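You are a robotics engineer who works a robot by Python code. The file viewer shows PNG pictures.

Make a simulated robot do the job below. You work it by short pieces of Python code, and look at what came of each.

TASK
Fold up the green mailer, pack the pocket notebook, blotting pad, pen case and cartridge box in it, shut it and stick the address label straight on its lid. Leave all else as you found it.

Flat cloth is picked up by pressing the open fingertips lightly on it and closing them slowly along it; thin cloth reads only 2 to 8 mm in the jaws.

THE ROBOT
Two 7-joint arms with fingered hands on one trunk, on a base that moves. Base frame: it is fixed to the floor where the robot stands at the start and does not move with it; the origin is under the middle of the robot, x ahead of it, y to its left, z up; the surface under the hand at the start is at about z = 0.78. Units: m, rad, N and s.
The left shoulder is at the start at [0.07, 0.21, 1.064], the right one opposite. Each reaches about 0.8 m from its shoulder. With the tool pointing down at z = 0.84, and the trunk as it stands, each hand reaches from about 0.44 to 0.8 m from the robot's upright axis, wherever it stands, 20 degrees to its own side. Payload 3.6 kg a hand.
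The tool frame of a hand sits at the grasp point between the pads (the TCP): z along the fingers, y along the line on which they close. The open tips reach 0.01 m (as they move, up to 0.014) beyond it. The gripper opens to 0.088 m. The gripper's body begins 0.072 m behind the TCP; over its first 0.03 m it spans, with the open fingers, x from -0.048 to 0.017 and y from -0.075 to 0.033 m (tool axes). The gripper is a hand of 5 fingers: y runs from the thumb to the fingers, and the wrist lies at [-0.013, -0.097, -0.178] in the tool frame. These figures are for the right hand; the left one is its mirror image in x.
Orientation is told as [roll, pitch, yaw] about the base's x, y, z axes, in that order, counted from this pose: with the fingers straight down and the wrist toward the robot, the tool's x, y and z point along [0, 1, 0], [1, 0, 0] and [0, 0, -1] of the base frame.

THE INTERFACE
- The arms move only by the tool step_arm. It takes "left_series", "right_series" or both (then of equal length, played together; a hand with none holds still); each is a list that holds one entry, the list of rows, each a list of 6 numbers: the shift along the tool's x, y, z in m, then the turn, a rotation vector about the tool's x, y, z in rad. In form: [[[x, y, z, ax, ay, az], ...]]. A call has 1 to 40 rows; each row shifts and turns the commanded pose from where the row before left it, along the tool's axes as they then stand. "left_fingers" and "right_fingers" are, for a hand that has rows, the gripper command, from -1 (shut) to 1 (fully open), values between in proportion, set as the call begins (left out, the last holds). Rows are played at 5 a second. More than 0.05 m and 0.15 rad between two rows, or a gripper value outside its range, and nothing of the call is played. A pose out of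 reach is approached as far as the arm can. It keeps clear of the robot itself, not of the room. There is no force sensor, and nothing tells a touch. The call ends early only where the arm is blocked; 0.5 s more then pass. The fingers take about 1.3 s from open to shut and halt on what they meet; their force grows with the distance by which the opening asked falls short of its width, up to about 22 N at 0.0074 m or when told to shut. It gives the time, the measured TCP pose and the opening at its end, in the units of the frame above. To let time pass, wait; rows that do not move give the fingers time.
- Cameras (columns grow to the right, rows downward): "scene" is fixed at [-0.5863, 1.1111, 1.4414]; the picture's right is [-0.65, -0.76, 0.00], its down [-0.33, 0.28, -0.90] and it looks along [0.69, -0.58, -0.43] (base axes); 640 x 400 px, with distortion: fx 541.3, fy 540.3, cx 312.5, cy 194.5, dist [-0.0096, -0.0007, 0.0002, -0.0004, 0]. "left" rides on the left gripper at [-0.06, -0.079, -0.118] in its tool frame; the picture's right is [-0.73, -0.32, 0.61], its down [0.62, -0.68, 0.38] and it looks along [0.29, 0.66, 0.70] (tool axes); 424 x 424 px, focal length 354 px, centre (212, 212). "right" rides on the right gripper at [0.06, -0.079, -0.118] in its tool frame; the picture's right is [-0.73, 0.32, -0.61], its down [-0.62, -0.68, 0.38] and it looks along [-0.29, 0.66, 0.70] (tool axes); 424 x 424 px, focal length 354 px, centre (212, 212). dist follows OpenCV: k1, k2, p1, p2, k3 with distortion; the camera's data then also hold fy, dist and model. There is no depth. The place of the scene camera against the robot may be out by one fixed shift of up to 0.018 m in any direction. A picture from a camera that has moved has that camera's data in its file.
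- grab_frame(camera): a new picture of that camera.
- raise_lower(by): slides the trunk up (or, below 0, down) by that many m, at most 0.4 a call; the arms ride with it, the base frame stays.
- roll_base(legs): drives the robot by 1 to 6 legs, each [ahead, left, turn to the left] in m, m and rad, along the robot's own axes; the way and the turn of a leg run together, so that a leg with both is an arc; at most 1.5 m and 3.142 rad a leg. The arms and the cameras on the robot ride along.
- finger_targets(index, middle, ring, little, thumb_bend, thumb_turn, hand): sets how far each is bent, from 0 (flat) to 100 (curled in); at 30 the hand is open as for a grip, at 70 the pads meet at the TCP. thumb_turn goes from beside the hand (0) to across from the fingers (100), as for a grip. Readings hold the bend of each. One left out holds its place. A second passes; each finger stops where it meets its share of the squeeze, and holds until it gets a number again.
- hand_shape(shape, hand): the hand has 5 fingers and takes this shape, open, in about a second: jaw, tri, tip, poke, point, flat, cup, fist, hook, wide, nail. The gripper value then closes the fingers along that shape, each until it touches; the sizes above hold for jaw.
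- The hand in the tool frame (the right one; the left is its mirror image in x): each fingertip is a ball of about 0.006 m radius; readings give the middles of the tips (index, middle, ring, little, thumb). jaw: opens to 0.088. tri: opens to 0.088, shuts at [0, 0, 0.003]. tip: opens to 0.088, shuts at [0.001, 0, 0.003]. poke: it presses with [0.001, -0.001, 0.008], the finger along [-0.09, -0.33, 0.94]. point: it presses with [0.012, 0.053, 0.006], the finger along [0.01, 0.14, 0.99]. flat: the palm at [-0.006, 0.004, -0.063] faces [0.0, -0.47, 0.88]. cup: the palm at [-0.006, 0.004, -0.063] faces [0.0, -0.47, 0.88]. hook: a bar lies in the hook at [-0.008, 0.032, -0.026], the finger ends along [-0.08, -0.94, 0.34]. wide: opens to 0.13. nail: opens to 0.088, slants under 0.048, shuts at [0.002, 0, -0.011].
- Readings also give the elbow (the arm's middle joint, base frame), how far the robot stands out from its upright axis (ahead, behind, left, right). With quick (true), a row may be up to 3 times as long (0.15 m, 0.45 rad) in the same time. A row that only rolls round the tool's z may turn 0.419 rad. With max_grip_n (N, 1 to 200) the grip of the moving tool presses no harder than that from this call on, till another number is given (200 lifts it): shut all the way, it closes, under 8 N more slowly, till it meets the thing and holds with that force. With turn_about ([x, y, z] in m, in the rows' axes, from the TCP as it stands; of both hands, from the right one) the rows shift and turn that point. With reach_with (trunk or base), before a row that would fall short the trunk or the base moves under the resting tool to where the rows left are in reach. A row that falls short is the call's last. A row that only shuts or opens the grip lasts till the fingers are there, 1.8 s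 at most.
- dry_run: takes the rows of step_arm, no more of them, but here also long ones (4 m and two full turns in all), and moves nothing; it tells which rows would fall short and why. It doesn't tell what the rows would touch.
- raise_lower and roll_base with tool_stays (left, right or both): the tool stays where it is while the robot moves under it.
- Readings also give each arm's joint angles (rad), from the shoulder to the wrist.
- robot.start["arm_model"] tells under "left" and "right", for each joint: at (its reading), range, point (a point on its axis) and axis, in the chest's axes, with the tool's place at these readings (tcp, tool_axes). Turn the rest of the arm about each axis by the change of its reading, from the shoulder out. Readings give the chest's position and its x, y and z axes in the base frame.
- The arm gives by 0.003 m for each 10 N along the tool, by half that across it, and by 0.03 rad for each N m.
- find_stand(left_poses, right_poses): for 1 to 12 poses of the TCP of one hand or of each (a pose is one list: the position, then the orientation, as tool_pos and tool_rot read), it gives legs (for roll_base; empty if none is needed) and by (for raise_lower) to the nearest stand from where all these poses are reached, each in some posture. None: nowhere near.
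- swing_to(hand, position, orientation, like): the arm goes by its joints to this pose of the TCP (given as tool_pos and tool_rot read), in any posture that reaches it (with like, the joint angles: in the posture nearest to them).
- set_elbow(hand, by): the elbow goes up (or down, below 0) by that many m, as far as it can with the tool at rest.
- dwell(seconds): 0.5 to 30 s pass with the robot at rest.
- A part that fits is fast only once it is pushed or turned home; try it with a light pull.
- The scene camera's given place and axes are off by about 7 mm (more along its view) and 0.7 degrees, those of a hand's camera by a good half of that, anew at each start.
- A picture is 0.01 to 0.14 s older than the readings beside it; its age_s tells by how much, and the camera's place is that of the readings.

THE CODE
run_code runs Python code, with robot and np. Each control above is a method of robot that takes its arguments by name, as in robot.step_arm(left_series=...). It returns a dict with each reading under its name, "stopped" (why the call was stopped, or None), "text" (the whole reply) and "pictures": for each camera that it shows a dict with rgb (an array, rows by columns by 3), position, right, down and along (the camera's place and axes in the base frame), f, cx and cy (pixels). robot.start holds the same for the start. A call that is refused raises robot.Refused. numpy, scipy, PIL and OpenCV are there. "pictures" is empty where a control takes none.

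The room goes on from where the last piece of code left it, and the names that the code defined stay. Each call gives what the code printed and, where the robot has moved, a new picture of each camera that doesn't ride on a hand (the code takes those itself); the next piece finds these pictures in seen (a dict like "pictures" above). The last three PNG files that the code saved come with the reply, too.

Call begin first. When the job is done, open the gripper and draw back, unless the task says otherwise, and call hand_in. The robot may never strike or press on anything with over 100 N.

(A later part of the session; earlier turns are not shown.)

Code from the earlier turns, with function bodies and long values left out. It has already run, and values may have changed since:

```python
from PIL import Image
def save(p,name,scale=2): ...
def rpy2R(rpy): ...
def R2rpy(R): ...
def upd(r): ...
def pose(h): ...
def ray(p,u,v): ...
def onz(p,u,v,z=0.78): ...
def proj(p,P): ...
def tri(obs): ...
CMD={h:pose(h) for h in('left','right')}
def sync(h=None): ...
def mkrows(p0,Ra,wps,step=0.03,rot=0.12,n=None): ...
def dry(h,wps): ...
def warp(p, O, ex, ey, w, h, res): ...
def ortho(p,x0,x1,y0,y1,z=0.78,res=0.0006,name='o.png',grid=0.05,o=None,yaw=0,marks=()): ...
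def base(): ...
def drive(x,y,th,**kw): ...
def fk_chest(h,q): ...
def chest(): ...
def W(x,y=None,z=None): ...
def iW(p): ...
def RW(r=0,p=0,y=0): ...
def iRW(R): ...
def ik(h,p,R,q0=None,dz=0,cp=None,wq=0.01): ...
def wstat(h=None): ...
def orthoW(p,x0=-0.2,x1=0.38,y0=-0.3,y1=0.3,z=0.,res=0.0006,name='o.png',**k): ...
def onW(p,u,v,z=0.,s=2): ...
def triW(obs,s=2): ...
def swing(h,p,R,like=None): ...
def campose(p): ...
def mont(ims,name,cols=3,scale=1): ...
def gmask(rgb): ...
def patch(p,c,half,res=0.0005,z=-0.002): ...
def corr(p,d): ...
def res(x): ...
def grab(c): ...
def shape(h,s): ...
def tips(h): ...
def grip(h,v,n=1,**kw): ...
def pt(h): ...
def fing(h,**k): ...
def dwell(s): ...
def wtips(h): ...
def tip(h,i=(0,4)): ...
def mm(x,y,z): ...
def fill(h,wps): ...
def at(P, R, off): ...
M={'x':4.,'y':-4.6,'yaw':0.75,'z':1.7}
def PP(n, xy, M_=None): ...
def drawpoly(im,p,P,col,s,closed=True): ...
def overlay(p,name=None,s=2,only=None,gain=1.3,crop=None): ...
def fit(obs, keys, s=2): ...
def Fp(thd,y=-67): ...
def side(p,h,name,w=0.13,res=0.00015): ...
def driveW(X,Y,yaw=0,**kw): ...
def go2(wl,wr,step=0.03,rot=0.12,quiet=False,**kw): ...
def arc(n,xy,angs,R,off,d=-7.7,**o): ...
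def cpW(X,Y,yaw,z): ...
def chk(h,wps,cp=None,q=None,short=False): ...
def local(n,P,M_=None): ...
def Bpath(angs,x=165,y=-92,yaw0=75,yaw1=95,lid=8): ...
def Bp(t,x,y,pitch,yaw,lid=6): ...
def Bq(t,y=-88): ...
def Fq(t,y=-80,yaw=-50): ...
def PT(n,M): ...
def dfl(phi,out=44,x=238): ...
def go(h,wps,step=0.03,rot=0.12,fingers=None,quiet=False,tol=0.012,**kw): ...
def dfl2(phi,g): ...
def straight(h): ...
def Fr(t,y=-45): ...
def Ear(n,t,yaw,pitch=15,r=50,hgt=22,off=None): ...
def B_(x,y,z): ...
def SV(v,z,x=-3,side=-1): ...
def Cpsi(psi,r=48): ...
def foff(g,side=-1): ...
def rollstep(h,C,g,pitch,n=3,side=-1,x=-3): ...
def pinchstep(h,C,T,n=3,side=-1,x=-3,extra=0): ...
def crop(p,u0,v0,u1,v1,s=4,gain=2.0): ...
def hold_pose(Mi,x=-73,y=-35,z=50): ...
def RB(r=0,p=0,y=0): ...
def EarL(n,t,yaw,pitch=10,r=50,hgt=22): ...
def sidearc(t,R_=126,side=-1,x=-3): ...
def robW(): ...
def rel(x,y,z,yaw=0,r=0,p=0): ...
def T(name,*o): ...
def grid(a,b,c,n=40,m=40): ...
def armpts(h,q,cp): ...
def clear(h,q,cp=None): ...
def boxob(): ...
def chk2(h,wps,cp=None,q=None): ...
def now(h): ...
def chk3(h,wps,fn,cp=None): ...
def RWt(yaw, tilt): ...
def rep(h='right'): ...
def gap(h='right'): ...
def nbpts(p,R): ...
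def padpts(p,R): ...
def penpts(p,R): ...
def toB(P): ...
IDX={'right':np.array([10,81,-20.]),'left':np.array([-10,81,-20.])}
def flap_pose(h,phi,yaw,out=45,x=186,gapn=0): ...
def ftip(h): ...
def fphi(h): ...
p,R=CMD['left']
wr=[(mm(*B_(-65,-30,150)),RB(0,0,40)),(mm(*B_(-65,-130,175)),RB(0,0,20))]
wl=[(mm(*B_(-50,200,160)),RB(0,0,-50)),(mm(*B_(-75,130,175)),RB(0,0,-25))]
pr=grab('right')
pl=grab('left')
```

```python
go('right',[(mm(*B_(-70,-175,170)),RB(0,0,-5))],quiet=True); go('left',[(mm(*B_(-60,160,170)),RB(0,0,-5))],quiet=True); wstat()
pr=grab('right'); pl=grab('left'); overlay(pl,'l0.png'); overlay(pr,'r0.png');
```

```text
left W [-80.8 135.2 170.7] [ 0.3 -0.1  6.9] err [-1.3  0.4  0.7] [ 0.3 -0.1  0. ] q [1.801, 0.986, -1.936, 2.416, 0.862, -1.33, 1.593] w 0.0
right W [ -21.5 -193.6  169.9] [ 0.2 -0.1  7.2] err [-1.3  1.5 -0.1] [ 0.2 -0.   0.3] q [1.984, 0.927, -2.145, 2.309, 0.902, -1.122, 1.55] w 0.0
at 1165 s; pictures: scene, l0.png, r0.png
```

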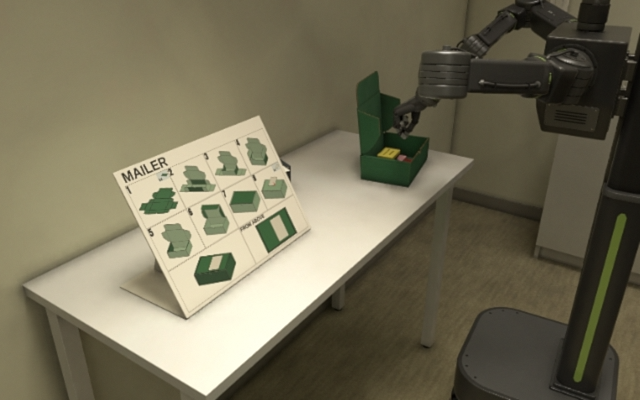

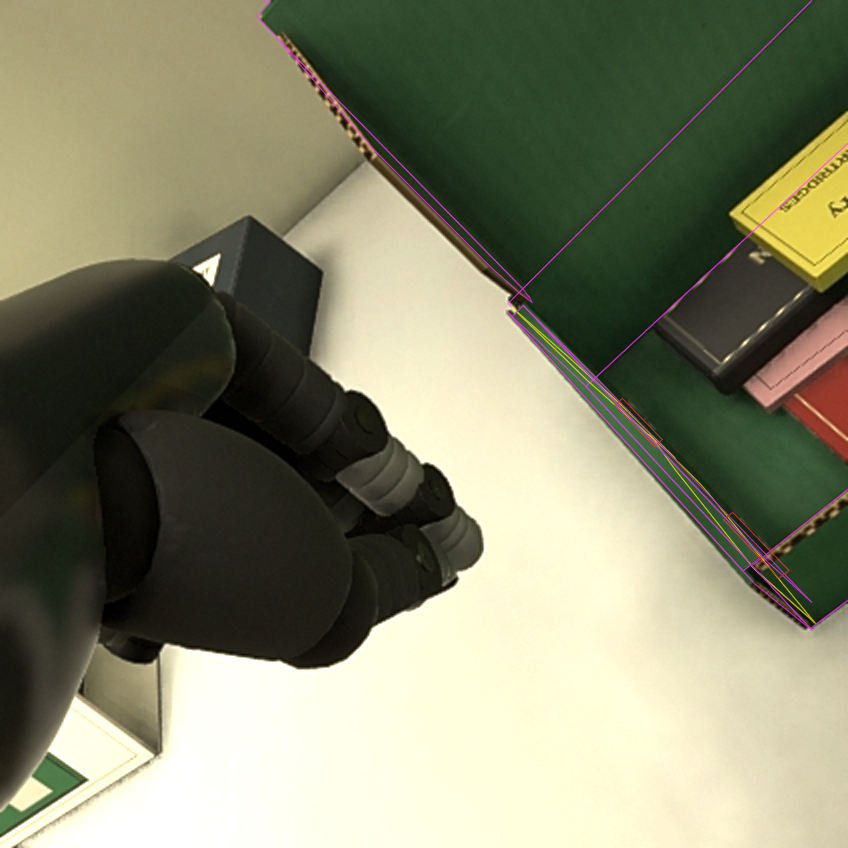

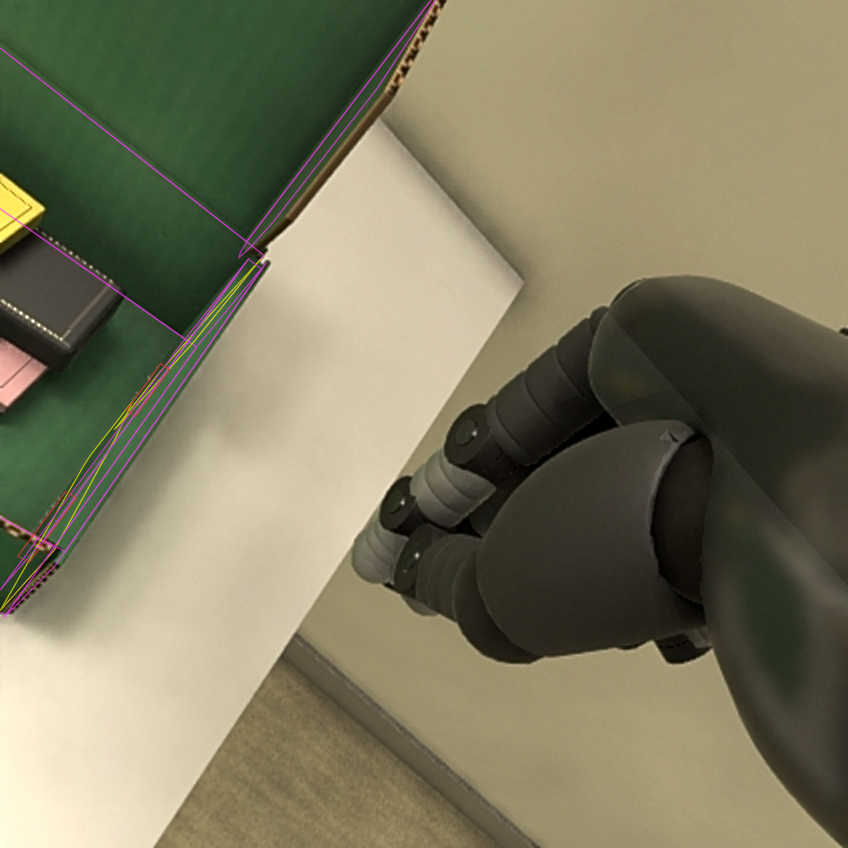

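```python
obs=[(pl,'dL',(255,171,-0.85),372,158),(pl,'dL',(204,171,-0.85),486,272),(pl,'lid',(284,107,-0.85),262,17),(pl,'dL',(277,107,-0.85),283,37),
(pr,'dR',(255,-171,-0.85),391,92),(pr,'dR',(204,-171,-0.85),288,220),(pr,'lid',[(146,-107,-0.85),(284,-107,-0.85)],441,2),(pr,'B',(145,-115.5,-0.85),268,254),(pl,'B',(145,115.5,-0.85),511,298)]
fit(obs,['lid','dL','dR','B','y','z'])
```

```text
{'lid': -1.1, 'dL': 85.2, 'dR': 87.5, 'B': 82.5, 'y': -11.4, 'z': -1.6} res [-2.7 -2.5 -1.2 -1.4  1.7 -0.1 -0.7  0.2 -2.   2.  -1.5  2.2  1.3  0.4
  0.4 -1.  -0.4]
at 1165 s; pictures: none, as the robot has not moved
```

```python
M.update(z=1.7,y=-10,B=86.5,lid=-4.5); fit(obs,['lid','dL','dR'])
def RBt(yaw,tilt): return RWt(M['yaw']+yaw,tilt)
def on(n,x,y,d,**k): return PP(n,(x,y,d),{**M,**k})
MIDL=np.array([9,89,-16.5]); HK=np.array([-2,50,2.5])
def sup(lid,x=256,gapn=0): return at(on('lid',x,0,6+gapn,lid=lid),RBt(-8,-38),MIDL)
def pull(lid,tau,s=52,tilt=0,gapn=0): return at(on('tuck',284+s,0,-1.7-6.5-gapn,lid=lid,tuck=tau),RBt(8,tilt),HK)
for st in [(-516,-121,12,500),(-490,-116,12,520)]:
    cp=cpW(*st); print(st)
    chk2('left',[sup(-4,gapn=60),sup(-4),sup(-10)],cp=cp)
    chk2('right',[pull(-10,0,gapn=15),pull(-10,50),pull(-10,112)],cp=cp)
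```

```text
{'lid': -4.6, 'dL': 86.5, 'dR': 86.4} res [-3.1 -2.8 -0.  -0.2 -2.5 -1.2 -4.6 -0.6 -1.7  1.8 -2.5  3.5  3.1 -1.1
 -0.  -1.9  1.3]
(-516, -121, 12, 500)
[-22. -18. 125.] [  0. -38.   4.] [ 0.28  0.33 -1.04  1.76 -0.8  -0.95  1.31] 0.000 0.000 m0.47 {}
[ 36.  -6. 118.] [  0. -38.   4.] [ 0.32  0.21 -0.89  1.55 -0.78 -0.76  1.25] 0.000 0.000 m0.61 {'box': (39, 'kn')}
[ 47.  -3. 116.] [  0. -38.   4.] [ 0.36  0.21 -0.91  1.5  -0.77 -0.76  1.28] 0.000 0.000 m0.61 {'box': (27, 'kn')}
[105.   4. 257.] [ 0.  0. 20.] [ 1.58  0.26 -1.8   1.32  1.04 -1.01  1.14] 0.000 0.000 m0.40 {'box': (44, 'body')}
[ 47.  -8. 259.] [ 0.  0. 20.] [ 1.68  0.33 -1.92  1.62  0.99 -1.05  1.4 ] 0.000 0.000 m0.37 {'box': (33, 'kn')}
[ 20. -14. 213.] [ 0.  0. 20.] [ 1.59  0.35 -1.94  1.7   0.84 -1.07  1.52] 0.000 0.000 m0.34 {'box': (2, 'kn')}
(-490, -116, 12, 520)
[-22. -18. 125.] [  0. -38.   4.] [ 0.15  0.3  -0.98  1.77 -0.91 -0.89  1.32] 0.000 0.000 m0.52 {}
[ 36.  -6. 118.] [  0. -38.   4.] [ 0.24  0.21 -0.89  1.57 -0.88 -0.75  1.3 ] 0.000 0.000 m0.61 {'box': (39, 'kn')}
[ 47.  -3. 116.] [  0. -38.   4.] [ 0.28  0.21 -0.9   1.52 -0.86 -0.74  1.32] 0.000 0.000 m0.61 {'box': (27, 'kn')}
[105.   4. 257.] [ 0.  0. 20.] [ 1.56  0.3  -1.84  1.44  0.96 -1.02  1.27] 0.000 0.000 m0.39 {'box': (44, 'body')}
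[ 47.  -8. 259.] [ 0.  0. 20.] [ 1.67  0.35 -1.96  1.72  0.92 -1.07  1.51] 0.000 0.000 m0.34 {'box': (33, 'kn')}
[ 20. -14. 213.] [ 0.  0. 20.] [ 1.56  0.36 -1.98  1.78  0.76 -1.1   1.62] 0.000 0.000 m0.31 {'box': (2, 'kn')}
at 1165 s; pictures: none, as the robot has not moved
```

```python
cz=iW(chest()[0])[2]*1000
upd(robot.raise_lower(by=(500-cz)/1000,tool_stays='both')); sync()
driveW(-512,-120,12,tool_stays='both'); sync()
shape('left','point'); shape('right','point')
for k in range(3): fing('left',index=0,middle=0)
for k in range(2): fing('right',index=31,middle=31)
print(np.round(tips('left')*1000),np.round(tips('right')*1000)); wstat()
wr=[(mm(*B_(-50,-130,250)),RB(0,0,5)),(mm(*B_(0,-60,315)),RB(0,0,8)),(pull(-4.5,0,gapn=16)[0]+[0,0,0.045],RB(0,0,8))]
wl=[(mm(*B_(-80,110,150)),RBt(-8,-20)),(mm(*B_(-90,40,130)),RBt(-8,-38)),sup(-4.5,gapn=40)]
chk2('right',wr); chk2('left',wl)
```

```text
base [-0.0371 -0.3239  0.473 ] None
robot W [-508. -120.] 12.37588837482578
[[-11.  82. -21.]
 [  9.  89. -16.]
 [ 21.  -8. -53.]
 [ 31.  -9. -57.]
 [-16.  26. -23.]] [[  5.  48.   3.]
 [ -9.  38.  -1.]
 [-22.  -8. -54.]
 [-31.  -8. -56.]
 [ 15.  26. -23.]]
left W [-81.5 133.4 170.7] [0.3 0.2 7.3] err [0. 0. 0.] [ 0.1 -0.2 -0. ] q [1.51, 0.859, -2.053, 2.124, 0.52, -1.059, 1.592] w 0.0418
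right W [ -22.3 -192.9  169.7] [0.1 0.1 7.2] err [0.  0.1 0.1] [0. 0. 0.] q [1.606, 0.845, -2.192, 2.171, 0.501, -1.136, 1.834] w 0.02
[ -10. -148.  250.] [ 0.  0. 17.] [ 1.69  0.82 -1.98  2.18  0.77 -1.15  1.54] 0.000 0.000 m0.26 {}
[ 25. -69. 315.] [ 0.  0. 20.] [ 1.9   0.55 -1.99  1.94  1.07 -1.07  1.45] 0.000 0.000 m0.34 {}
[ 89.   1. 308.] [ 0.  0. 20.] [ 1.76  0.31 -1.9   1.5   1.14 -1.03  1.25] 0.000 0.000 m0.38 {}
[-89.  81. 150.] [  0. -20.   4.] [ 0.34  0.75 -1.03  2.18 -0.22 -1.15  1.16] 0.000 0.000 m0.26 {}
[-84.  11. 130.] [  0. -38.   4.] [-0.12  0.32 -0.75  1.99 -0.91 -0.76  1.11] 0.000 0.000 m0.52 {}
[ -2. -14. 123.] [  0. -38.   4.] [ 0.16  0.21 -0.84  1.71 -0.84 -0.79  1.17] 0.000 0.000 m0.61 {}
at 1181 s; pictures: scene
```

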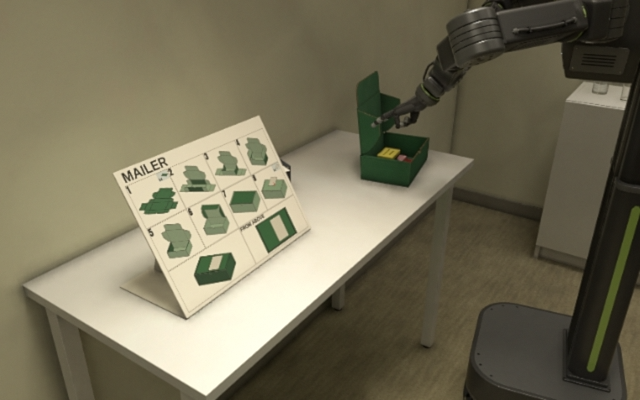

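```python
fing('right',index=31,middle=31)
go('right',wr,quiet=True)
go('left',[(mm(*B_(-100,160,165)),RBt(-5,-10)),(mm(*B_(-100,100,150)),RBt(-8,-22))]+wl[1:],quiet=True)
go('right',[pull(-4.5,0,gapn=16)],step=0.01,quiet=True); wstat()
print(np.round([local('tuck',t*1000) for t in wtips('right')[:2]],1),np.round([local('lid',t*1000) for t in wtips('left')[:2]],1))
pr=grab('right'); pl=grab('left'); mont([overlay(pl),overlay(pr)],'m.png',2); save(grab('scene'),'s0.png')
```

```text
left W [ -1.4 -13.9 121.7] [  0.2 -38.    3.8] err [ 0.3 -0.4 -1.4] [0.2 0.  0.1] q [0.66, 0.412, -1.499, 1.71, -0.661, -1.176, 1.644] w 0.0417
right W [ 89.5   0.2 262.5] [ 0.  -0.1 19.9] err [ 0.7 -0.9 -0.3] [ 0.  -0.1 -0. ] q [1.726, 0.293, -1.991, 1.491, 1.082, -0.944, 1.332] w 0.02
[[335.1   5.9 -21.6]
 [335.2  -7.4 -25.5]] [[252.3 -19.1  56.7]
 [254.3  -0.3  45.1]]
at 1189 s; pictures: scene, m.png, s0.png
```

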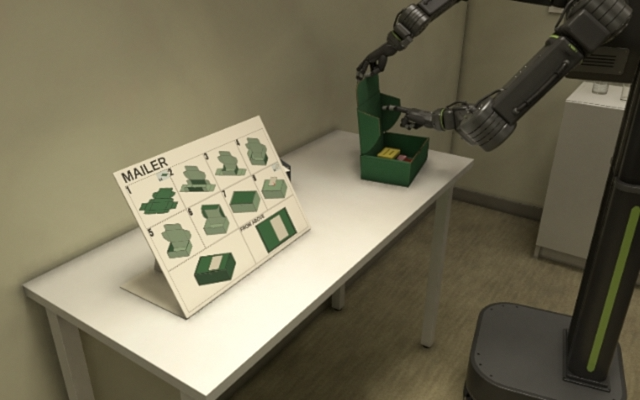

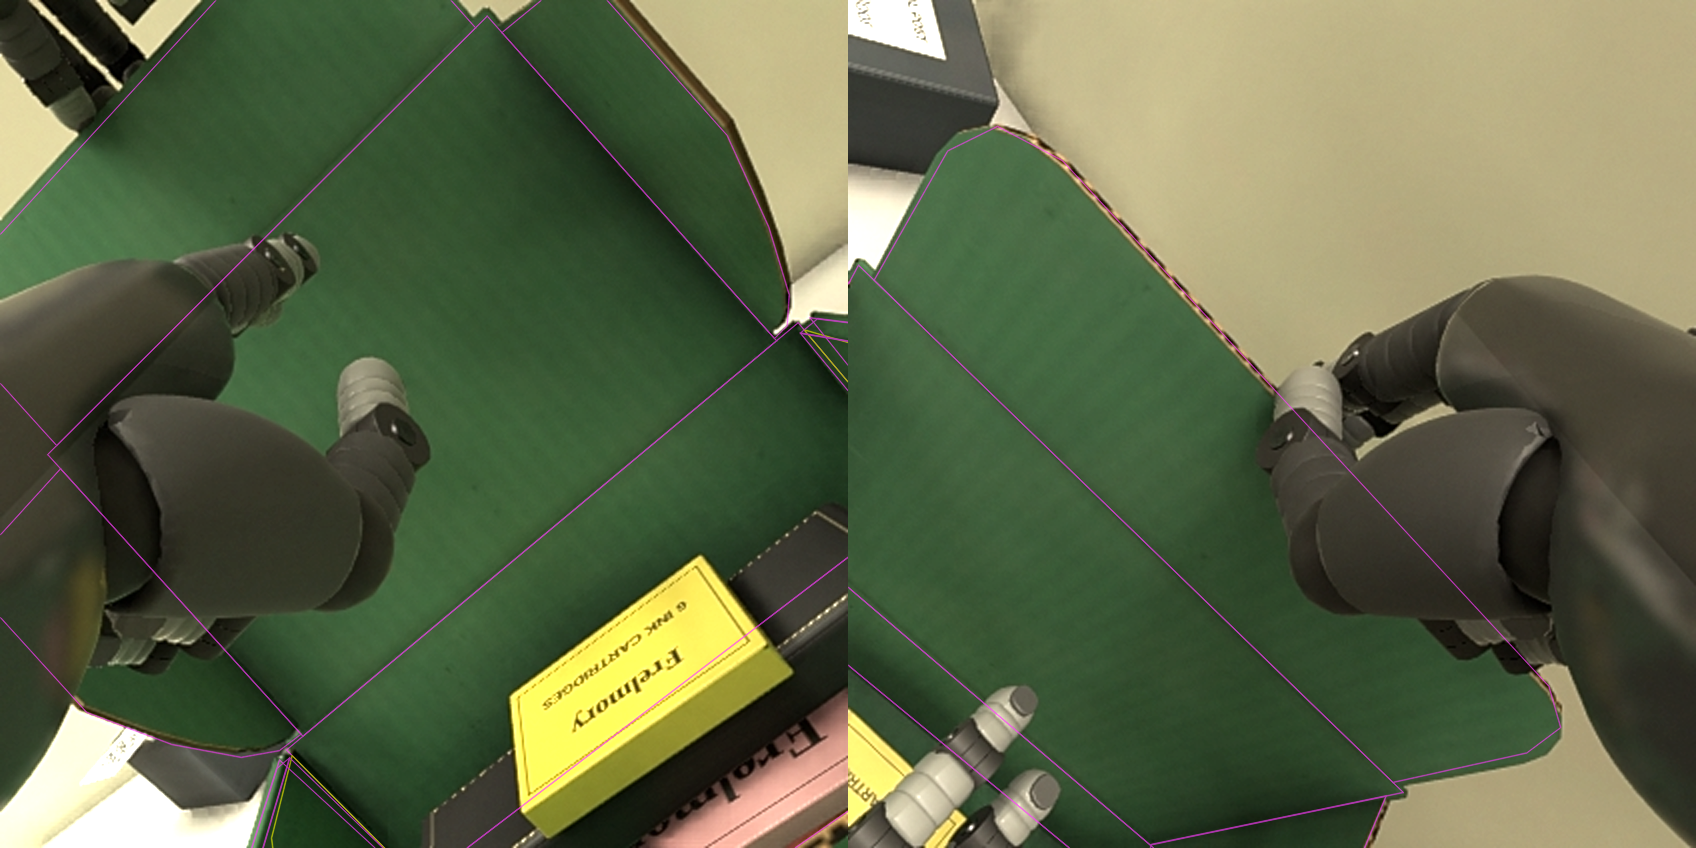

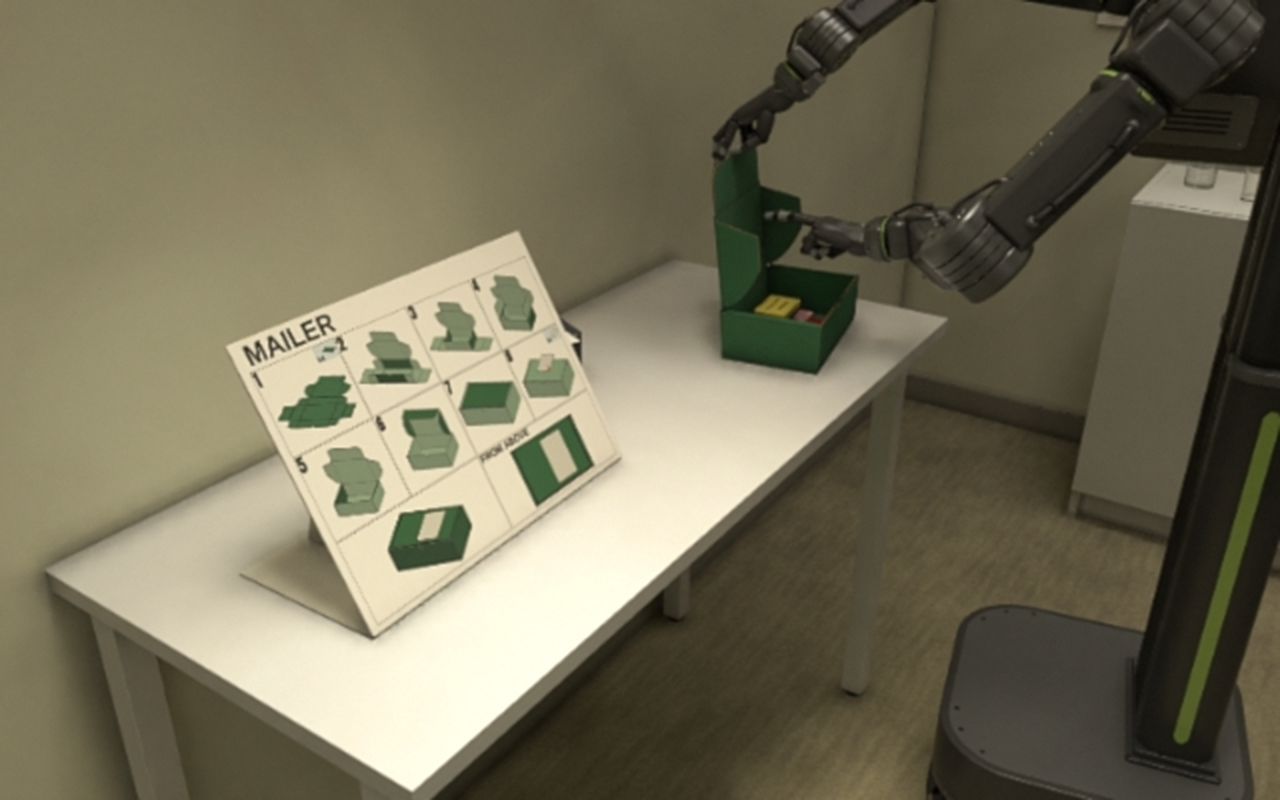

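```python
go('left',[sup(-4.5,x=256)],step=0.008,quiet=True)
go('right',[pull(-4.5,0,s=53,tilt=6,gapn=4)],step=0.005,quiet=True)
ims=[]
def tph():
    t=wtips('right')[:2].mean(0)*1000; q=local('lid',t); d=q[0]-284; n=q[2]; r=np.hypot(d,n)
    return np.degrees(np.arctan2(n,d))+np.degrees(np.arcsin(8/r)),r
for tau in (15,30,45,60,72):
    go('right',[pull(-4.5,tau-7,s=52,tilt=6),pull(-4.5,tau,s=52,tilt=6)],step=0.005,quiet=True); a,r=tph(); M['tuck']=a
    print(tau,round(a),round(r),np.round(tips('right')[:2,1:]*1000).tolist(),np.round(local('lid',wtips('left')[1]*1000)))
    if tau in(30,72): ims+= [overlay(grab('left')),overlay(grab('right'))]
mont(ims,'m.png',2,0.8)
```

```text
15 12 52 [[53.0, 2.0], [50.0, 3.0]] [253.   5.   5.]
30 27 53 [[51.0, 2.0], [50.0, 3.0]] [265.   3.   8.]
45 42 54 [[48.0, 2.0], [48.0, 2.0]] [253.  -1.   6.]
60 59 51 [[50.0, 1.0], [49.0, 5.0]] [263.  -2.   8.]
72 69 52 [[51.0, 1.0], [50.0, 3.0]] [249.  -0.   6.]
at 1199 s; pictures: scene, m.png
```

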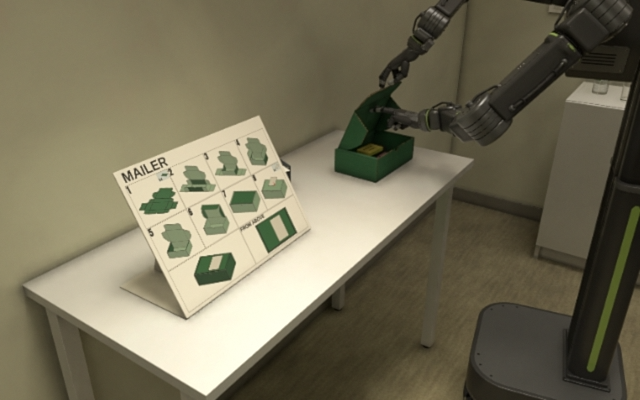

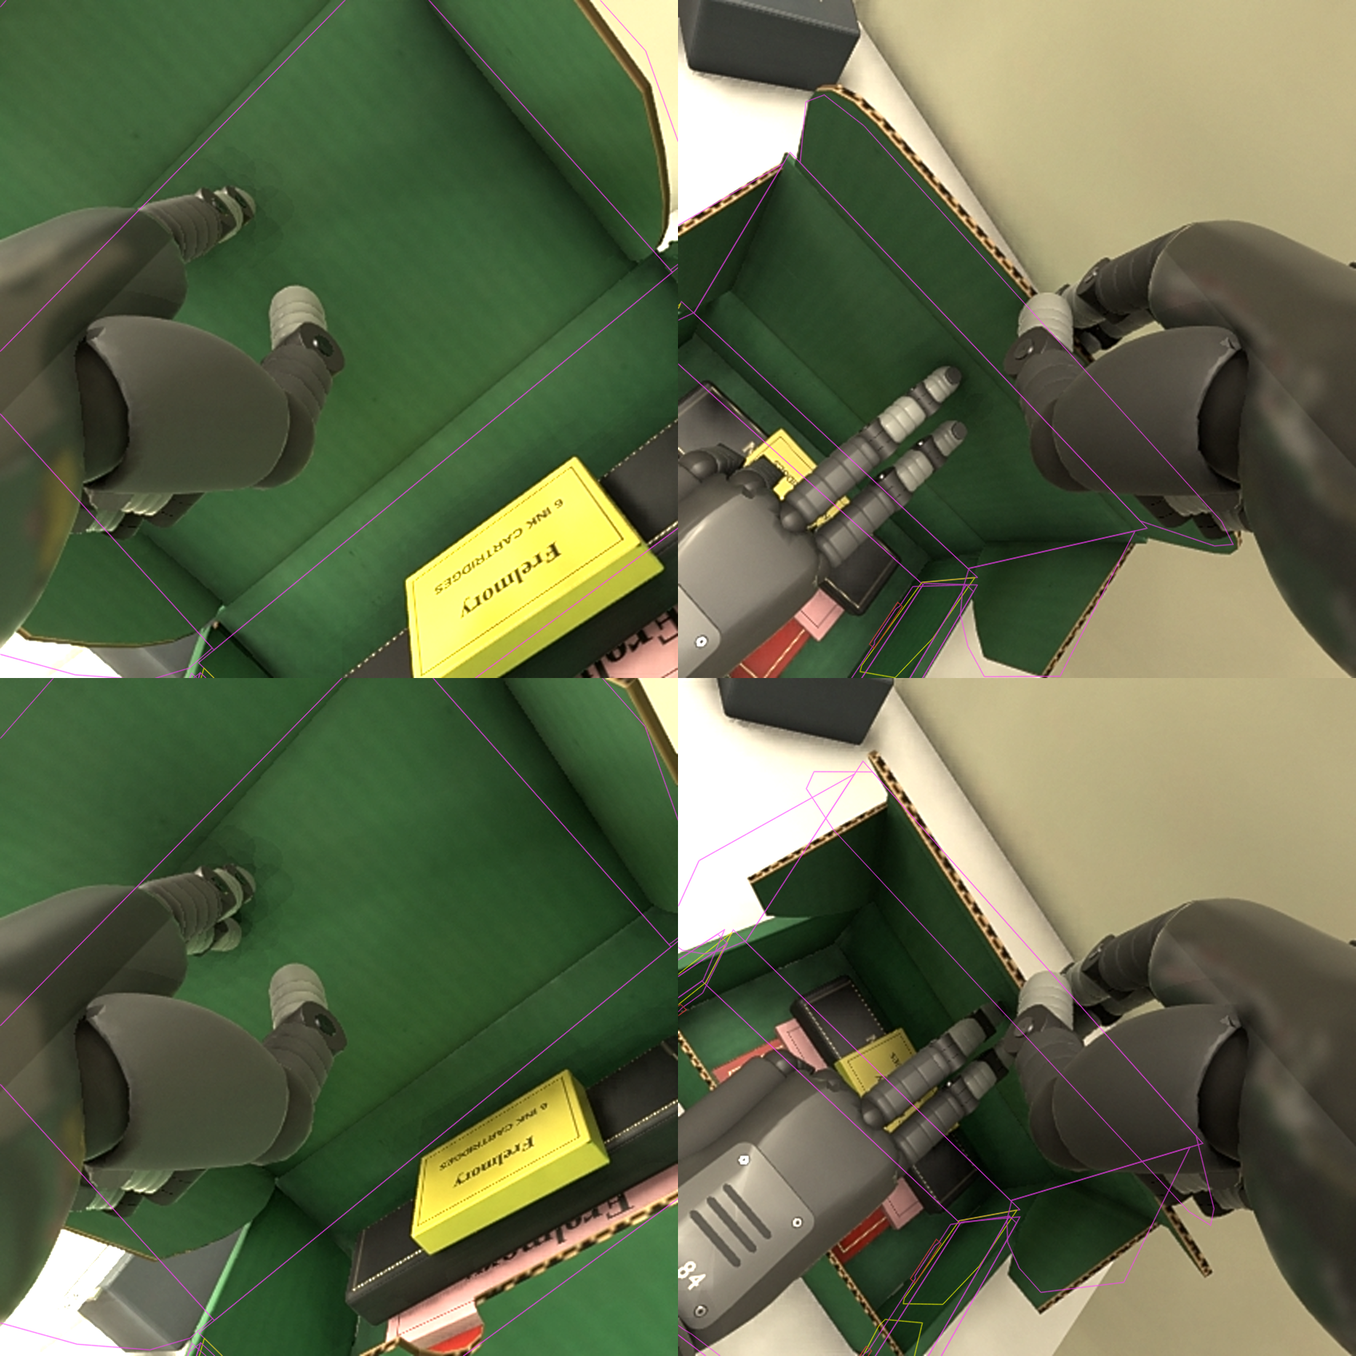

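```python
pr=grab('right'); pl=grab('left'); save(pr,'r0.png'); save(pl,'l0.png'); s=grab('scene'); Image.fromarray(crop(s,310,50,470,200,6,1.4)).save('s0.png'); wstat()
```

```text
left W [ 36.8  -3.8 116.6] [  0.2 -38.    4.1] err [-0.2  1.5 -0.9] [ 0.2 -0.   0.4] q [0.693, 0.365, -1.463, 1.555, -0.646, -1.065, 1.676] w 0.0419
right W [ 18.5 -16.7 250.8] [ 0.1  5.7 19.6] err [ 1.9 -2.6  0.7] [ 0.2 -0.3 -0.3] q [1.738, 0.353, -1.993, 1.738, 1.079, -1.056, 1.466] w 0.0219
at 1199 s; pictures: r0.png, l0.png, s0.png
```

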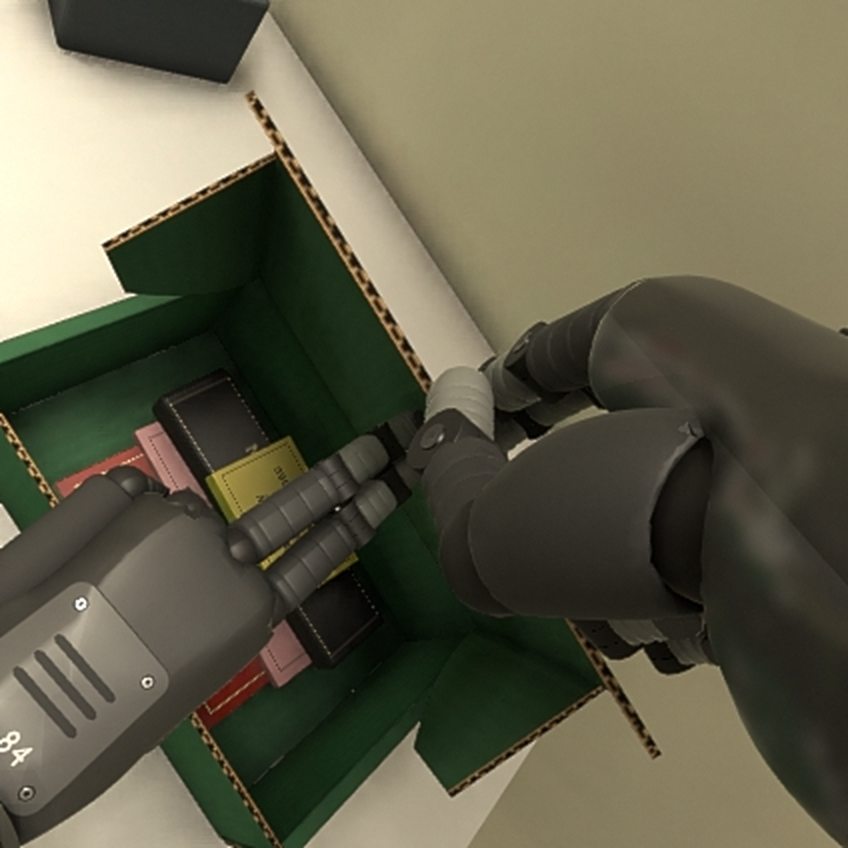

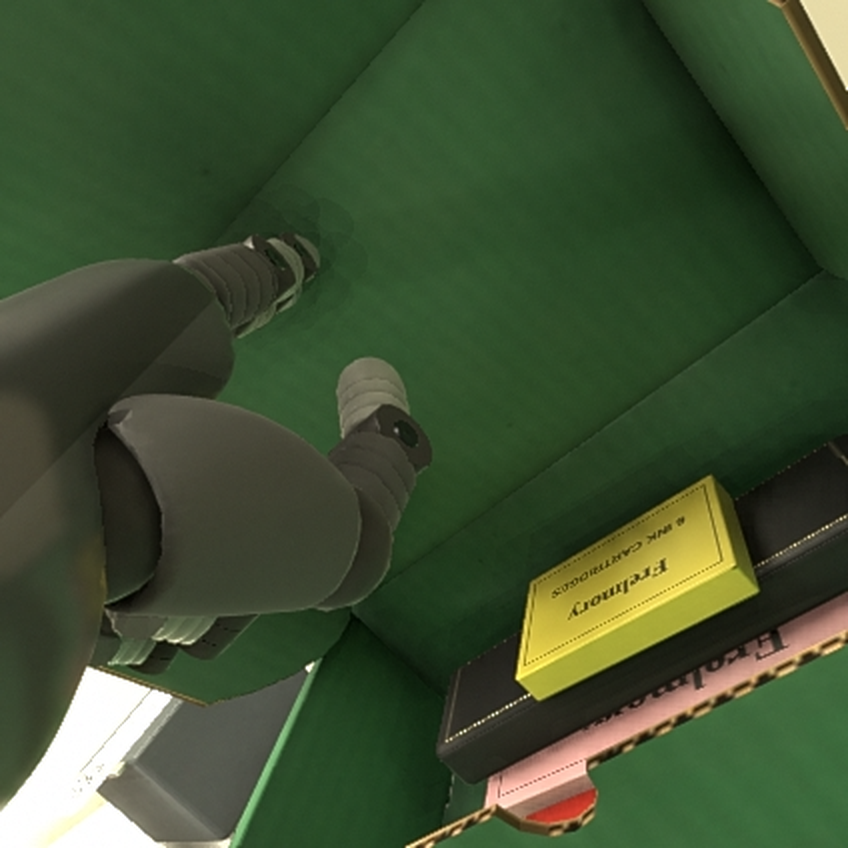

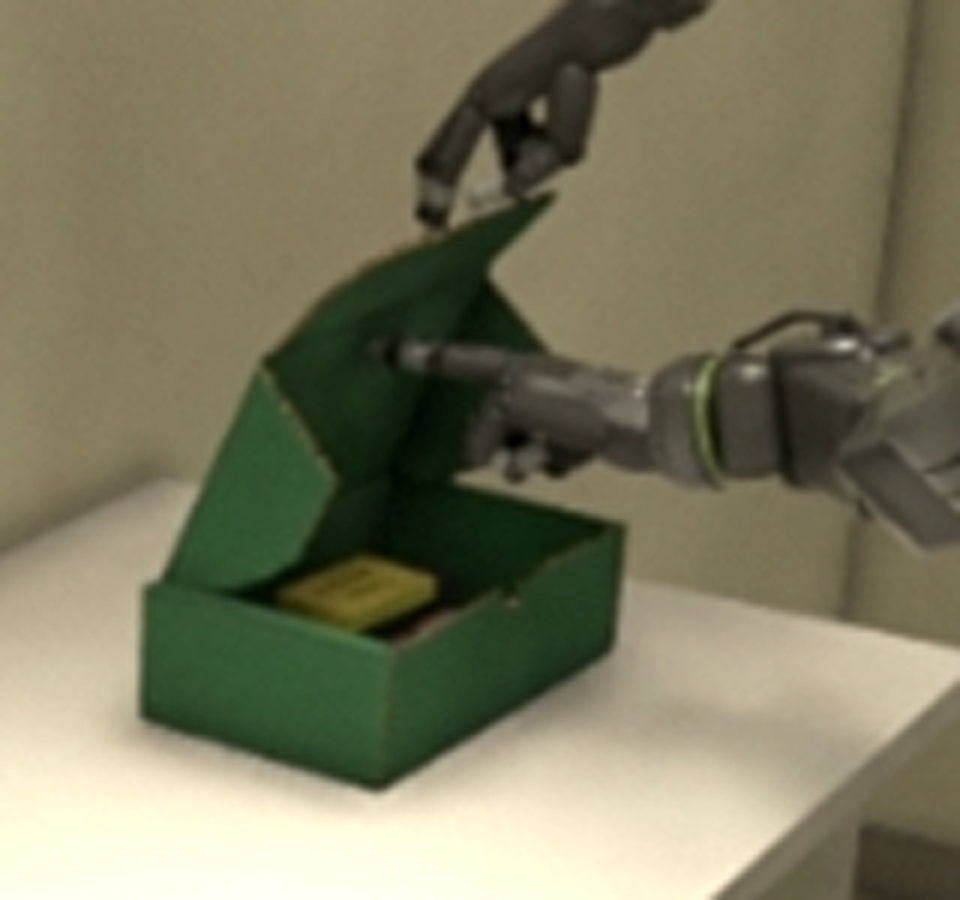

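```python
obs=[(pr,'dL',(255,171,-0.85),105,247),(pr,'dL',(204,171,-0.85),127,292),(pr,'dR',(255,-171,-0.85),451,793),(pr,'dR',(204,-171,-0.85),416,746),(pr,'dR',(277,-107,-0.85),603,688),(pr,'dL',(277,107,-0.85),276,156),
(pr,'tuck',[(351,-82,-0.85),(351,82,-0.85)],330,232),(pr,'tuck',[(351,-82,-0.85),(351,82,-0.85)],420,378),(pr,'tuck',[(351,-82,-0.85),(351,82,-0.85)],590,650),
(pr,'base',(72,110),216,331),(pr,'base',(72,-110),408,642),(pr,'F',[(-144,-11,-0.85),(-144,-115,-0.85)],196,718),(pr,'F',[(-144,11,-0.85),(-144,115,-0.85)],3,420),
(pl,'F',(-144,11,-0.85),492,812),(pl,'F',(-144,-11,-0.85),592,766),(pl,'B',(145,110),350,612),(pl,'lid',[(284,-107),(284,107)],425,0),(pl,'lid',[(284,-107),(284,107)],225,232)]
M.update(x=70,y=0,yaw=5,lid=25,tuck=15,B=89); fit(obs,['x','y','yaw','F','B','lid','tuck','dL','dR']); boxob()
mont([overlay(pl),overlay(pr)],'m.png',2)
print(np.round([local('tuck',t*1000) for t in wtips('right')[:2]],1),np.round([local('lid',t*1000) for t in wtips('left')[:2]],1))
```

```text
{'x': 84.1, 'y': -3.1, 'yaw': -2.8, 'F': 92.2, 'B': 94.0, 'lid': 18.7, 'tuck': 22.0, 'dL': 86.7, 'dR': 85.5} res [ 0.3  0.2 -1.9  0.7 -0.9  0.7 -2.7  2.1  1.2 -2.2  2.  -2.  -0.6 -0.4
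  1.1 -1.6 -0.2 -1.4 -1.4  0.5 -1.   3.7  0.  -1.2  1.2  3.4  1.9  4.4
  3.6]
[[335.9   3.4  -7.4]
 [332.5  -7.2  -7.8]] [[269.5  -7.7  14.5]
 [262.1  11.1  11.1]]
at 1199 s; pictures: m.png
```

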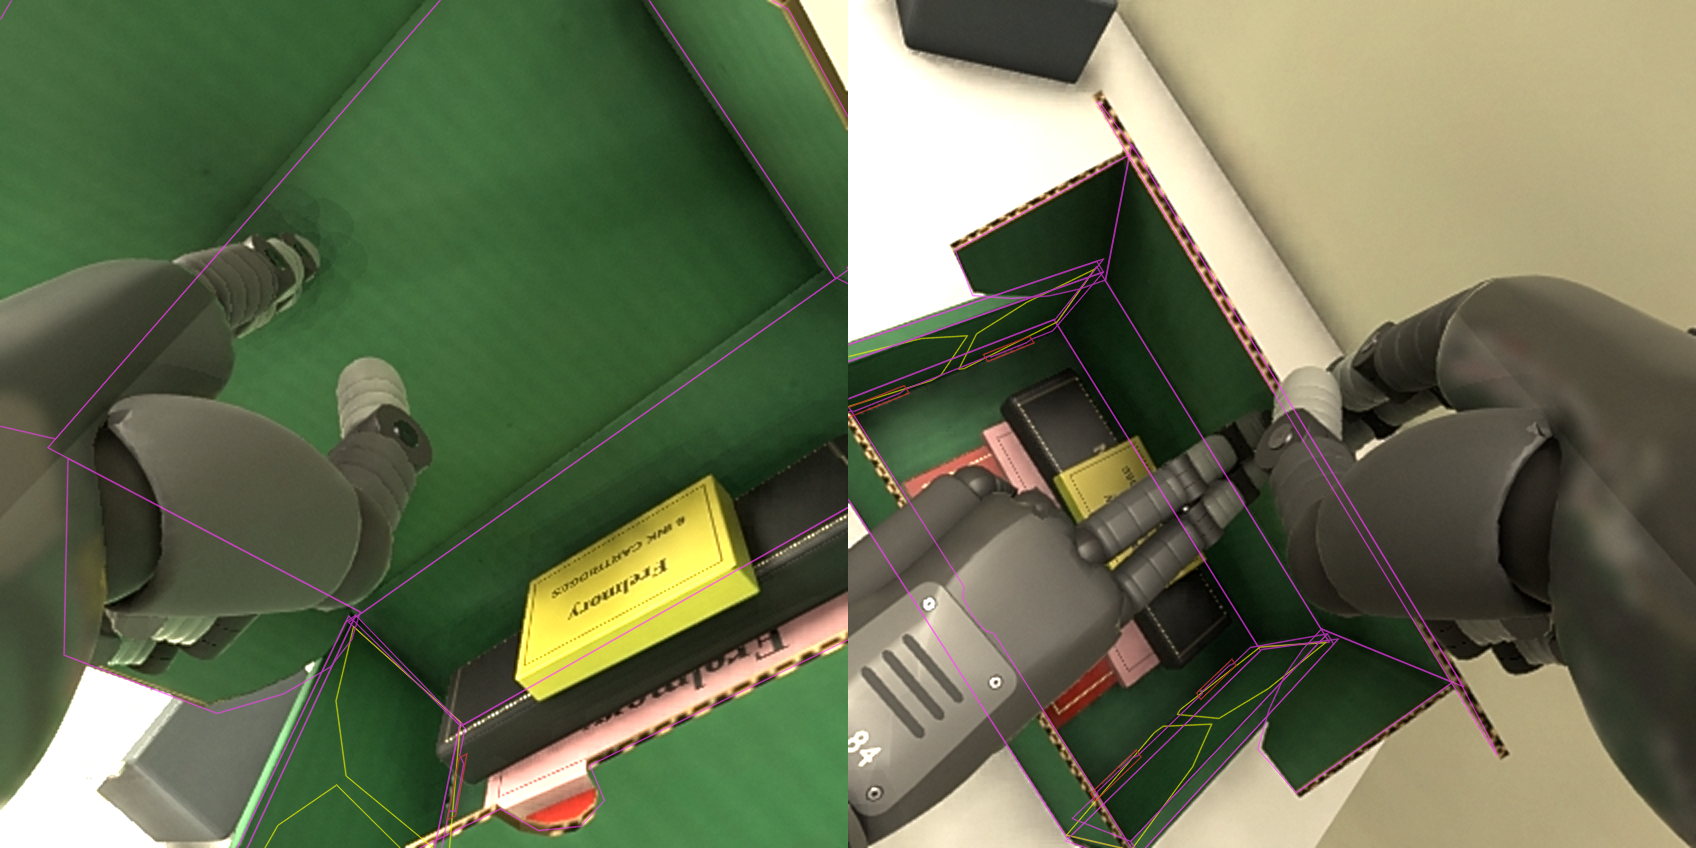

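```python
go('right',[pull(8,10,s=54,tilt=6),pull(-2,0,s=56,tilt=6,gapn=5),pull(-6,0,s=56,tilt=6,gapn=15)],step=0.008,quiet=True)
p,R=CMD['right']; go('right',[(p+[0,0,0.05],R),(mm(*B_(-20,-20,325)),RB(0,0,5))],quiet=True)
go('left',[(mm(*B_(-120,20,130)),RBt(-8,-38)),(mm(*B_(-130,130,140)),RBt(-20,-20))],quiet=True)
shape('right','tri'); grip('right',0,n=3)
M.update(lid=0,tuck=0,B=92); pr=grab('right'); pl=grab('left'); overlay(pl,'l0.png'); overlay(pr,'r0.png'); wstat()
```

```text
left W [-40.2 133.7 138.7] [  0.2 -20.2 -22.6] err [-0.8  0.7 -1.3] [ 0.1 -0.3  0.2] q [1.108, 0.997, -1.765, 1.906, -0.049, -0.401, 1.363] w 0.042
right W [ 64.4 -24.4 325. ] [-0.2  0.1  2.4] err [ 1.3 -2.3  0. ] [-0.2  0.   0.2] q [1.873, 0.323, -1.946, 1.649, 1.168, -1.246, 1.618] w 0.0431
at 1210 s; pictures: scene, l0.png, r0.png
```

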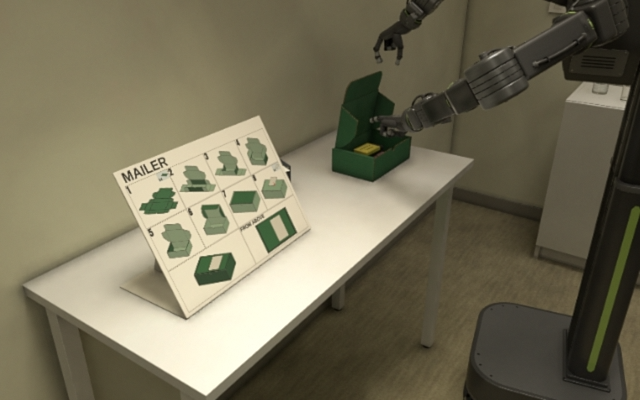

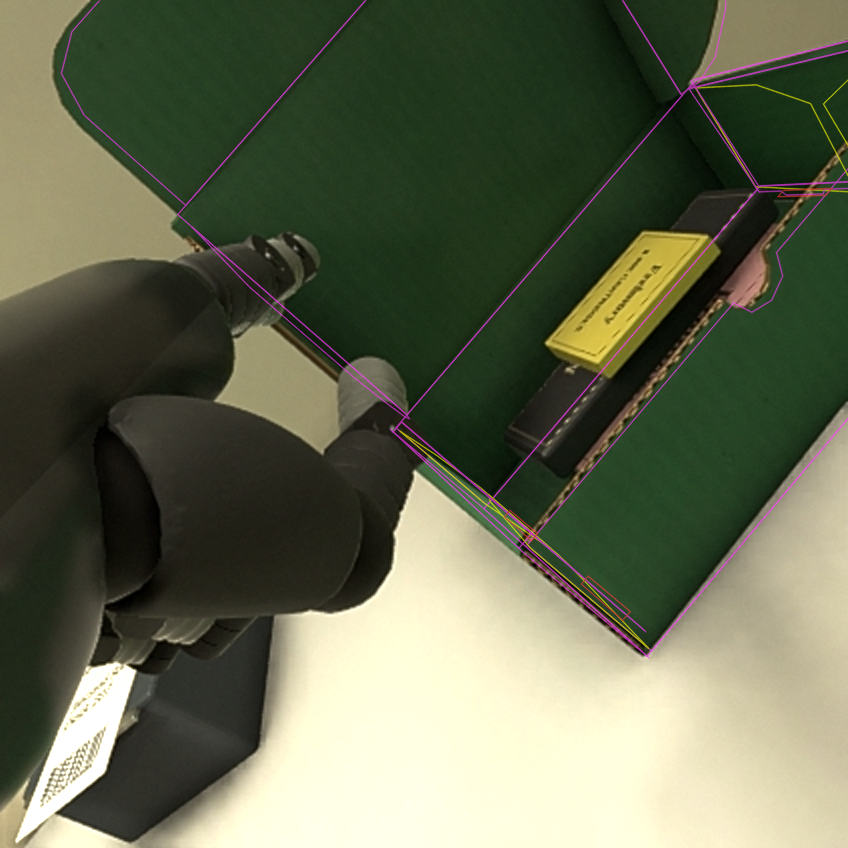

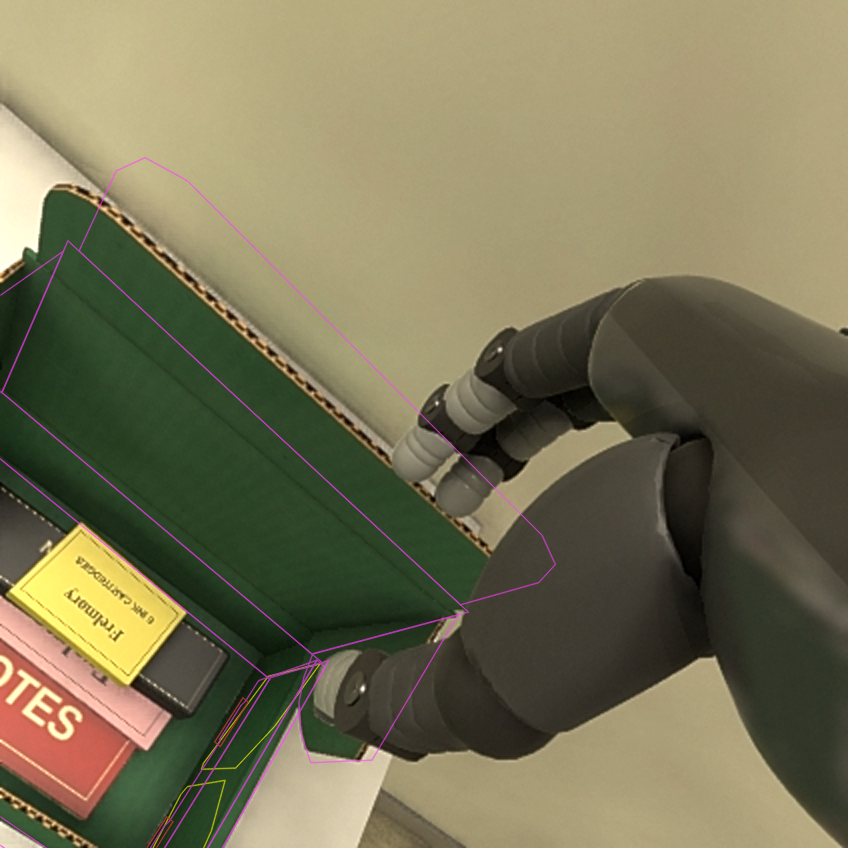

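```python
obs=[(pr,'tuck',[(351,-82,-0.85),(351,82,-0.85)],110,210),(pr,'tuck',[(351,-82,-0.85),(351,82,-0.85)],390,460),(pr,'tuck',[(351,-82,-0.85),(351,82,-0.85)],490,550),(pr,'lid',(284,107),27,250),(pr,'lid',[(284,-107),(284,107)],250,443),(pr,'B',[(145,-107),(145,107)],150,527),
(pl,'lid',(284,107),173,226),(pl,'F',(-144,11,-0.85),728,303),(pl,'F',(-144,-11,-0.85),770,243),(pl,'base',(-73.7,118,-1.7),645,655),(pl,'F',[(-144,11,-0.85),(-144,115,-0.85)],535,532),(pl,'base',[(-73.7,118,-1.7),(-73.7,-118,-1.7)],845,406),(pr,'F',[(-144,-11,-0.85),(-144,-115,-0.85)],2,796)]
fit(obs,['x','y','yaw','F','B','lid','tuck']); boxob()
mont([overlay(pl),overlay(pr)],'m.png',2)
def tpin(lid,tau,tilt,s=53,y=0,back=0):
    P=on('tuck',284+s+back,y,-0.85,lid=lid,tuck=tau); return at(P,RBt(0,tilt),(-2,0,3))
L=M['lid']; T0=M['tuck']
arc=[(L,T0,-25),(L-4,30,-40),(L-7,50,-55),(L-9,70,-68),(L-10,90,-80),(L-10,112,-92)]
for st in [None,cpW(-512,-120,12,420),cpW(-500,20,0,420)]:
    print(); chk2('right',[tpin(*a) for a in arc],cp=st)
```

```text
{'x': 92.4, 'y': -1.1, 'yaw': -0.4, 'F': 89.4, 'B': 101.0, 'lid': -6.4, 'tuck': 9.3} res [-0.6  0.3  0.4 -0.   0.7 -0.6 -0.1  0.8 -0.4 -0.6 -1.7 -1.4  3.4  1.5
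 -0.7  1.5  0.7 -1.1]

[126.   1. 266.] [  0. -25.  -0.] [ 1.67  0.16 -2.08  1.49  0.56 -1.28  1.97] 0.000 0.000 m0.13 {'box': (43, 'body')}
[121.   1. 261.] [ -0. -40.  -0.] [ 1.73  0.02 -2.34  1.52  0.42 -1.41  2.3 ] 0.000 0.000 m0.00 {'box': (44, 'body')}
[115.   1. 250.] [  0. -55.  -0.] [ 1.75 -0.13 -2.57  1.46  0.4  -1.41  2.52] 0.015 0.132 m0.00 {'box': (33, 'body')}
[111.   1. 236.] [  0. -68.  -0.] [ 1.6  -0.11 -2.57  1.3   0.17 -1.41  2.5 ] 0.041 0.268 m0.00 {'box': (6, 'kn')}
[108.   1. 218.] [  0. -80.  -0.] [ 0.46 -0.07 -0.84  1.   -1.91 -1.14  2.06] 0.000 0.000 m0.27 {'box': (64, 'kn')}
[110.   1. 197.] [-180.  -88.  180.] [ 0.6  -0.32 -0.37  0.33 -2.64 -1.41  2.54] 0.001 0.008 m0.00 {'box': (30, 'cam')}

[126.   1. 266.] [  0. -25.  -0.] [ 1.9   0.14 -2.12  1.51  0.78 -1.23  1.92] 0.000 0.000 m0.18 {'box': (43, 'body')}
[121.   1. 261.] [ -0. -40.  -0.] [ 1.88  0.07 -2.24  1.6   0.51 -1.4   2.17] 0.000 0.000 m0.02 {'box': (44, 'body')}
[115.   1. 250.] [  0. -55.  -0.] [ 1.97 -0.17 -2.57  1.59  0.54 -1.41  2.52] 0.007 0.077 m0.00 {'box': (40, 'kn')}
[111.   1. 236.] [  0. -68.  -0.] [ 1.89 -0.13 -2.57  1.52  0.36 -1.41  2.5 ] 0.029 0.256 m0.00 {'box': (22, 'kn')}
[108.   1. 218.] [  0. -80.  -0.] [ 1.72 -0.08 -2.57  1.36  0.08 -1.41  2.48] 0.055 0.375 m0.00 {'box': (-9, 'kn')}
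[110.   1. 197.] [-180.  -88.  180.] [ 0.54 -0.08 -0.84  0.96 -2.06 -1.21  2.13] 0.000 0.000 m0.20 {'box': (28, 'cam')}

[126.   1. 266.] [  0. -25.  -0.] [ 1.81  0.34 -1.98  1.71  0.59 -1.18  1.77] 0.000 0.000 m0.23 {'box': (43, 'body')}
[121.   1. 261.] [ -0. -40.  -0.] [ 1.33  0.42 -1.56  1.81 -0.01 -1.39  1.57] 0.000 0.000 m0.02 {'box': (44, 'body')}
[115.   1. 250.] [  0. -55.  -0.] [ 0.63  0.25 -0.93  1.8  -0.71 -1.09  1.16] 0.000 0.000 m0.32 {'box': (45, 'kn')}
[111.   1. 236.] [  0. -68.  -0.] [ 0.42  0.15 -0.79  1.7  -1.23 -0.82  1.38] 0.000 0.000 m0.55 {'box': (51, 'kn')}
[108.   1. 218.] [  0. -80.  -0.] [ 0.42  0.16 -0.86  1.52 -1.67 -0.88  1.84] 0.000 0.000 m0.53 {'box': (64, 'kn')}
[110.   1. 197.] [-180.  -88.  180.] [ 0.48  0.12 -0.93  1.22 -2.01 -1.09  2.21] 0.000 0.000 m0.33 {'box': (28, 'cam')}
at 1210 s; pictures: m.png
```

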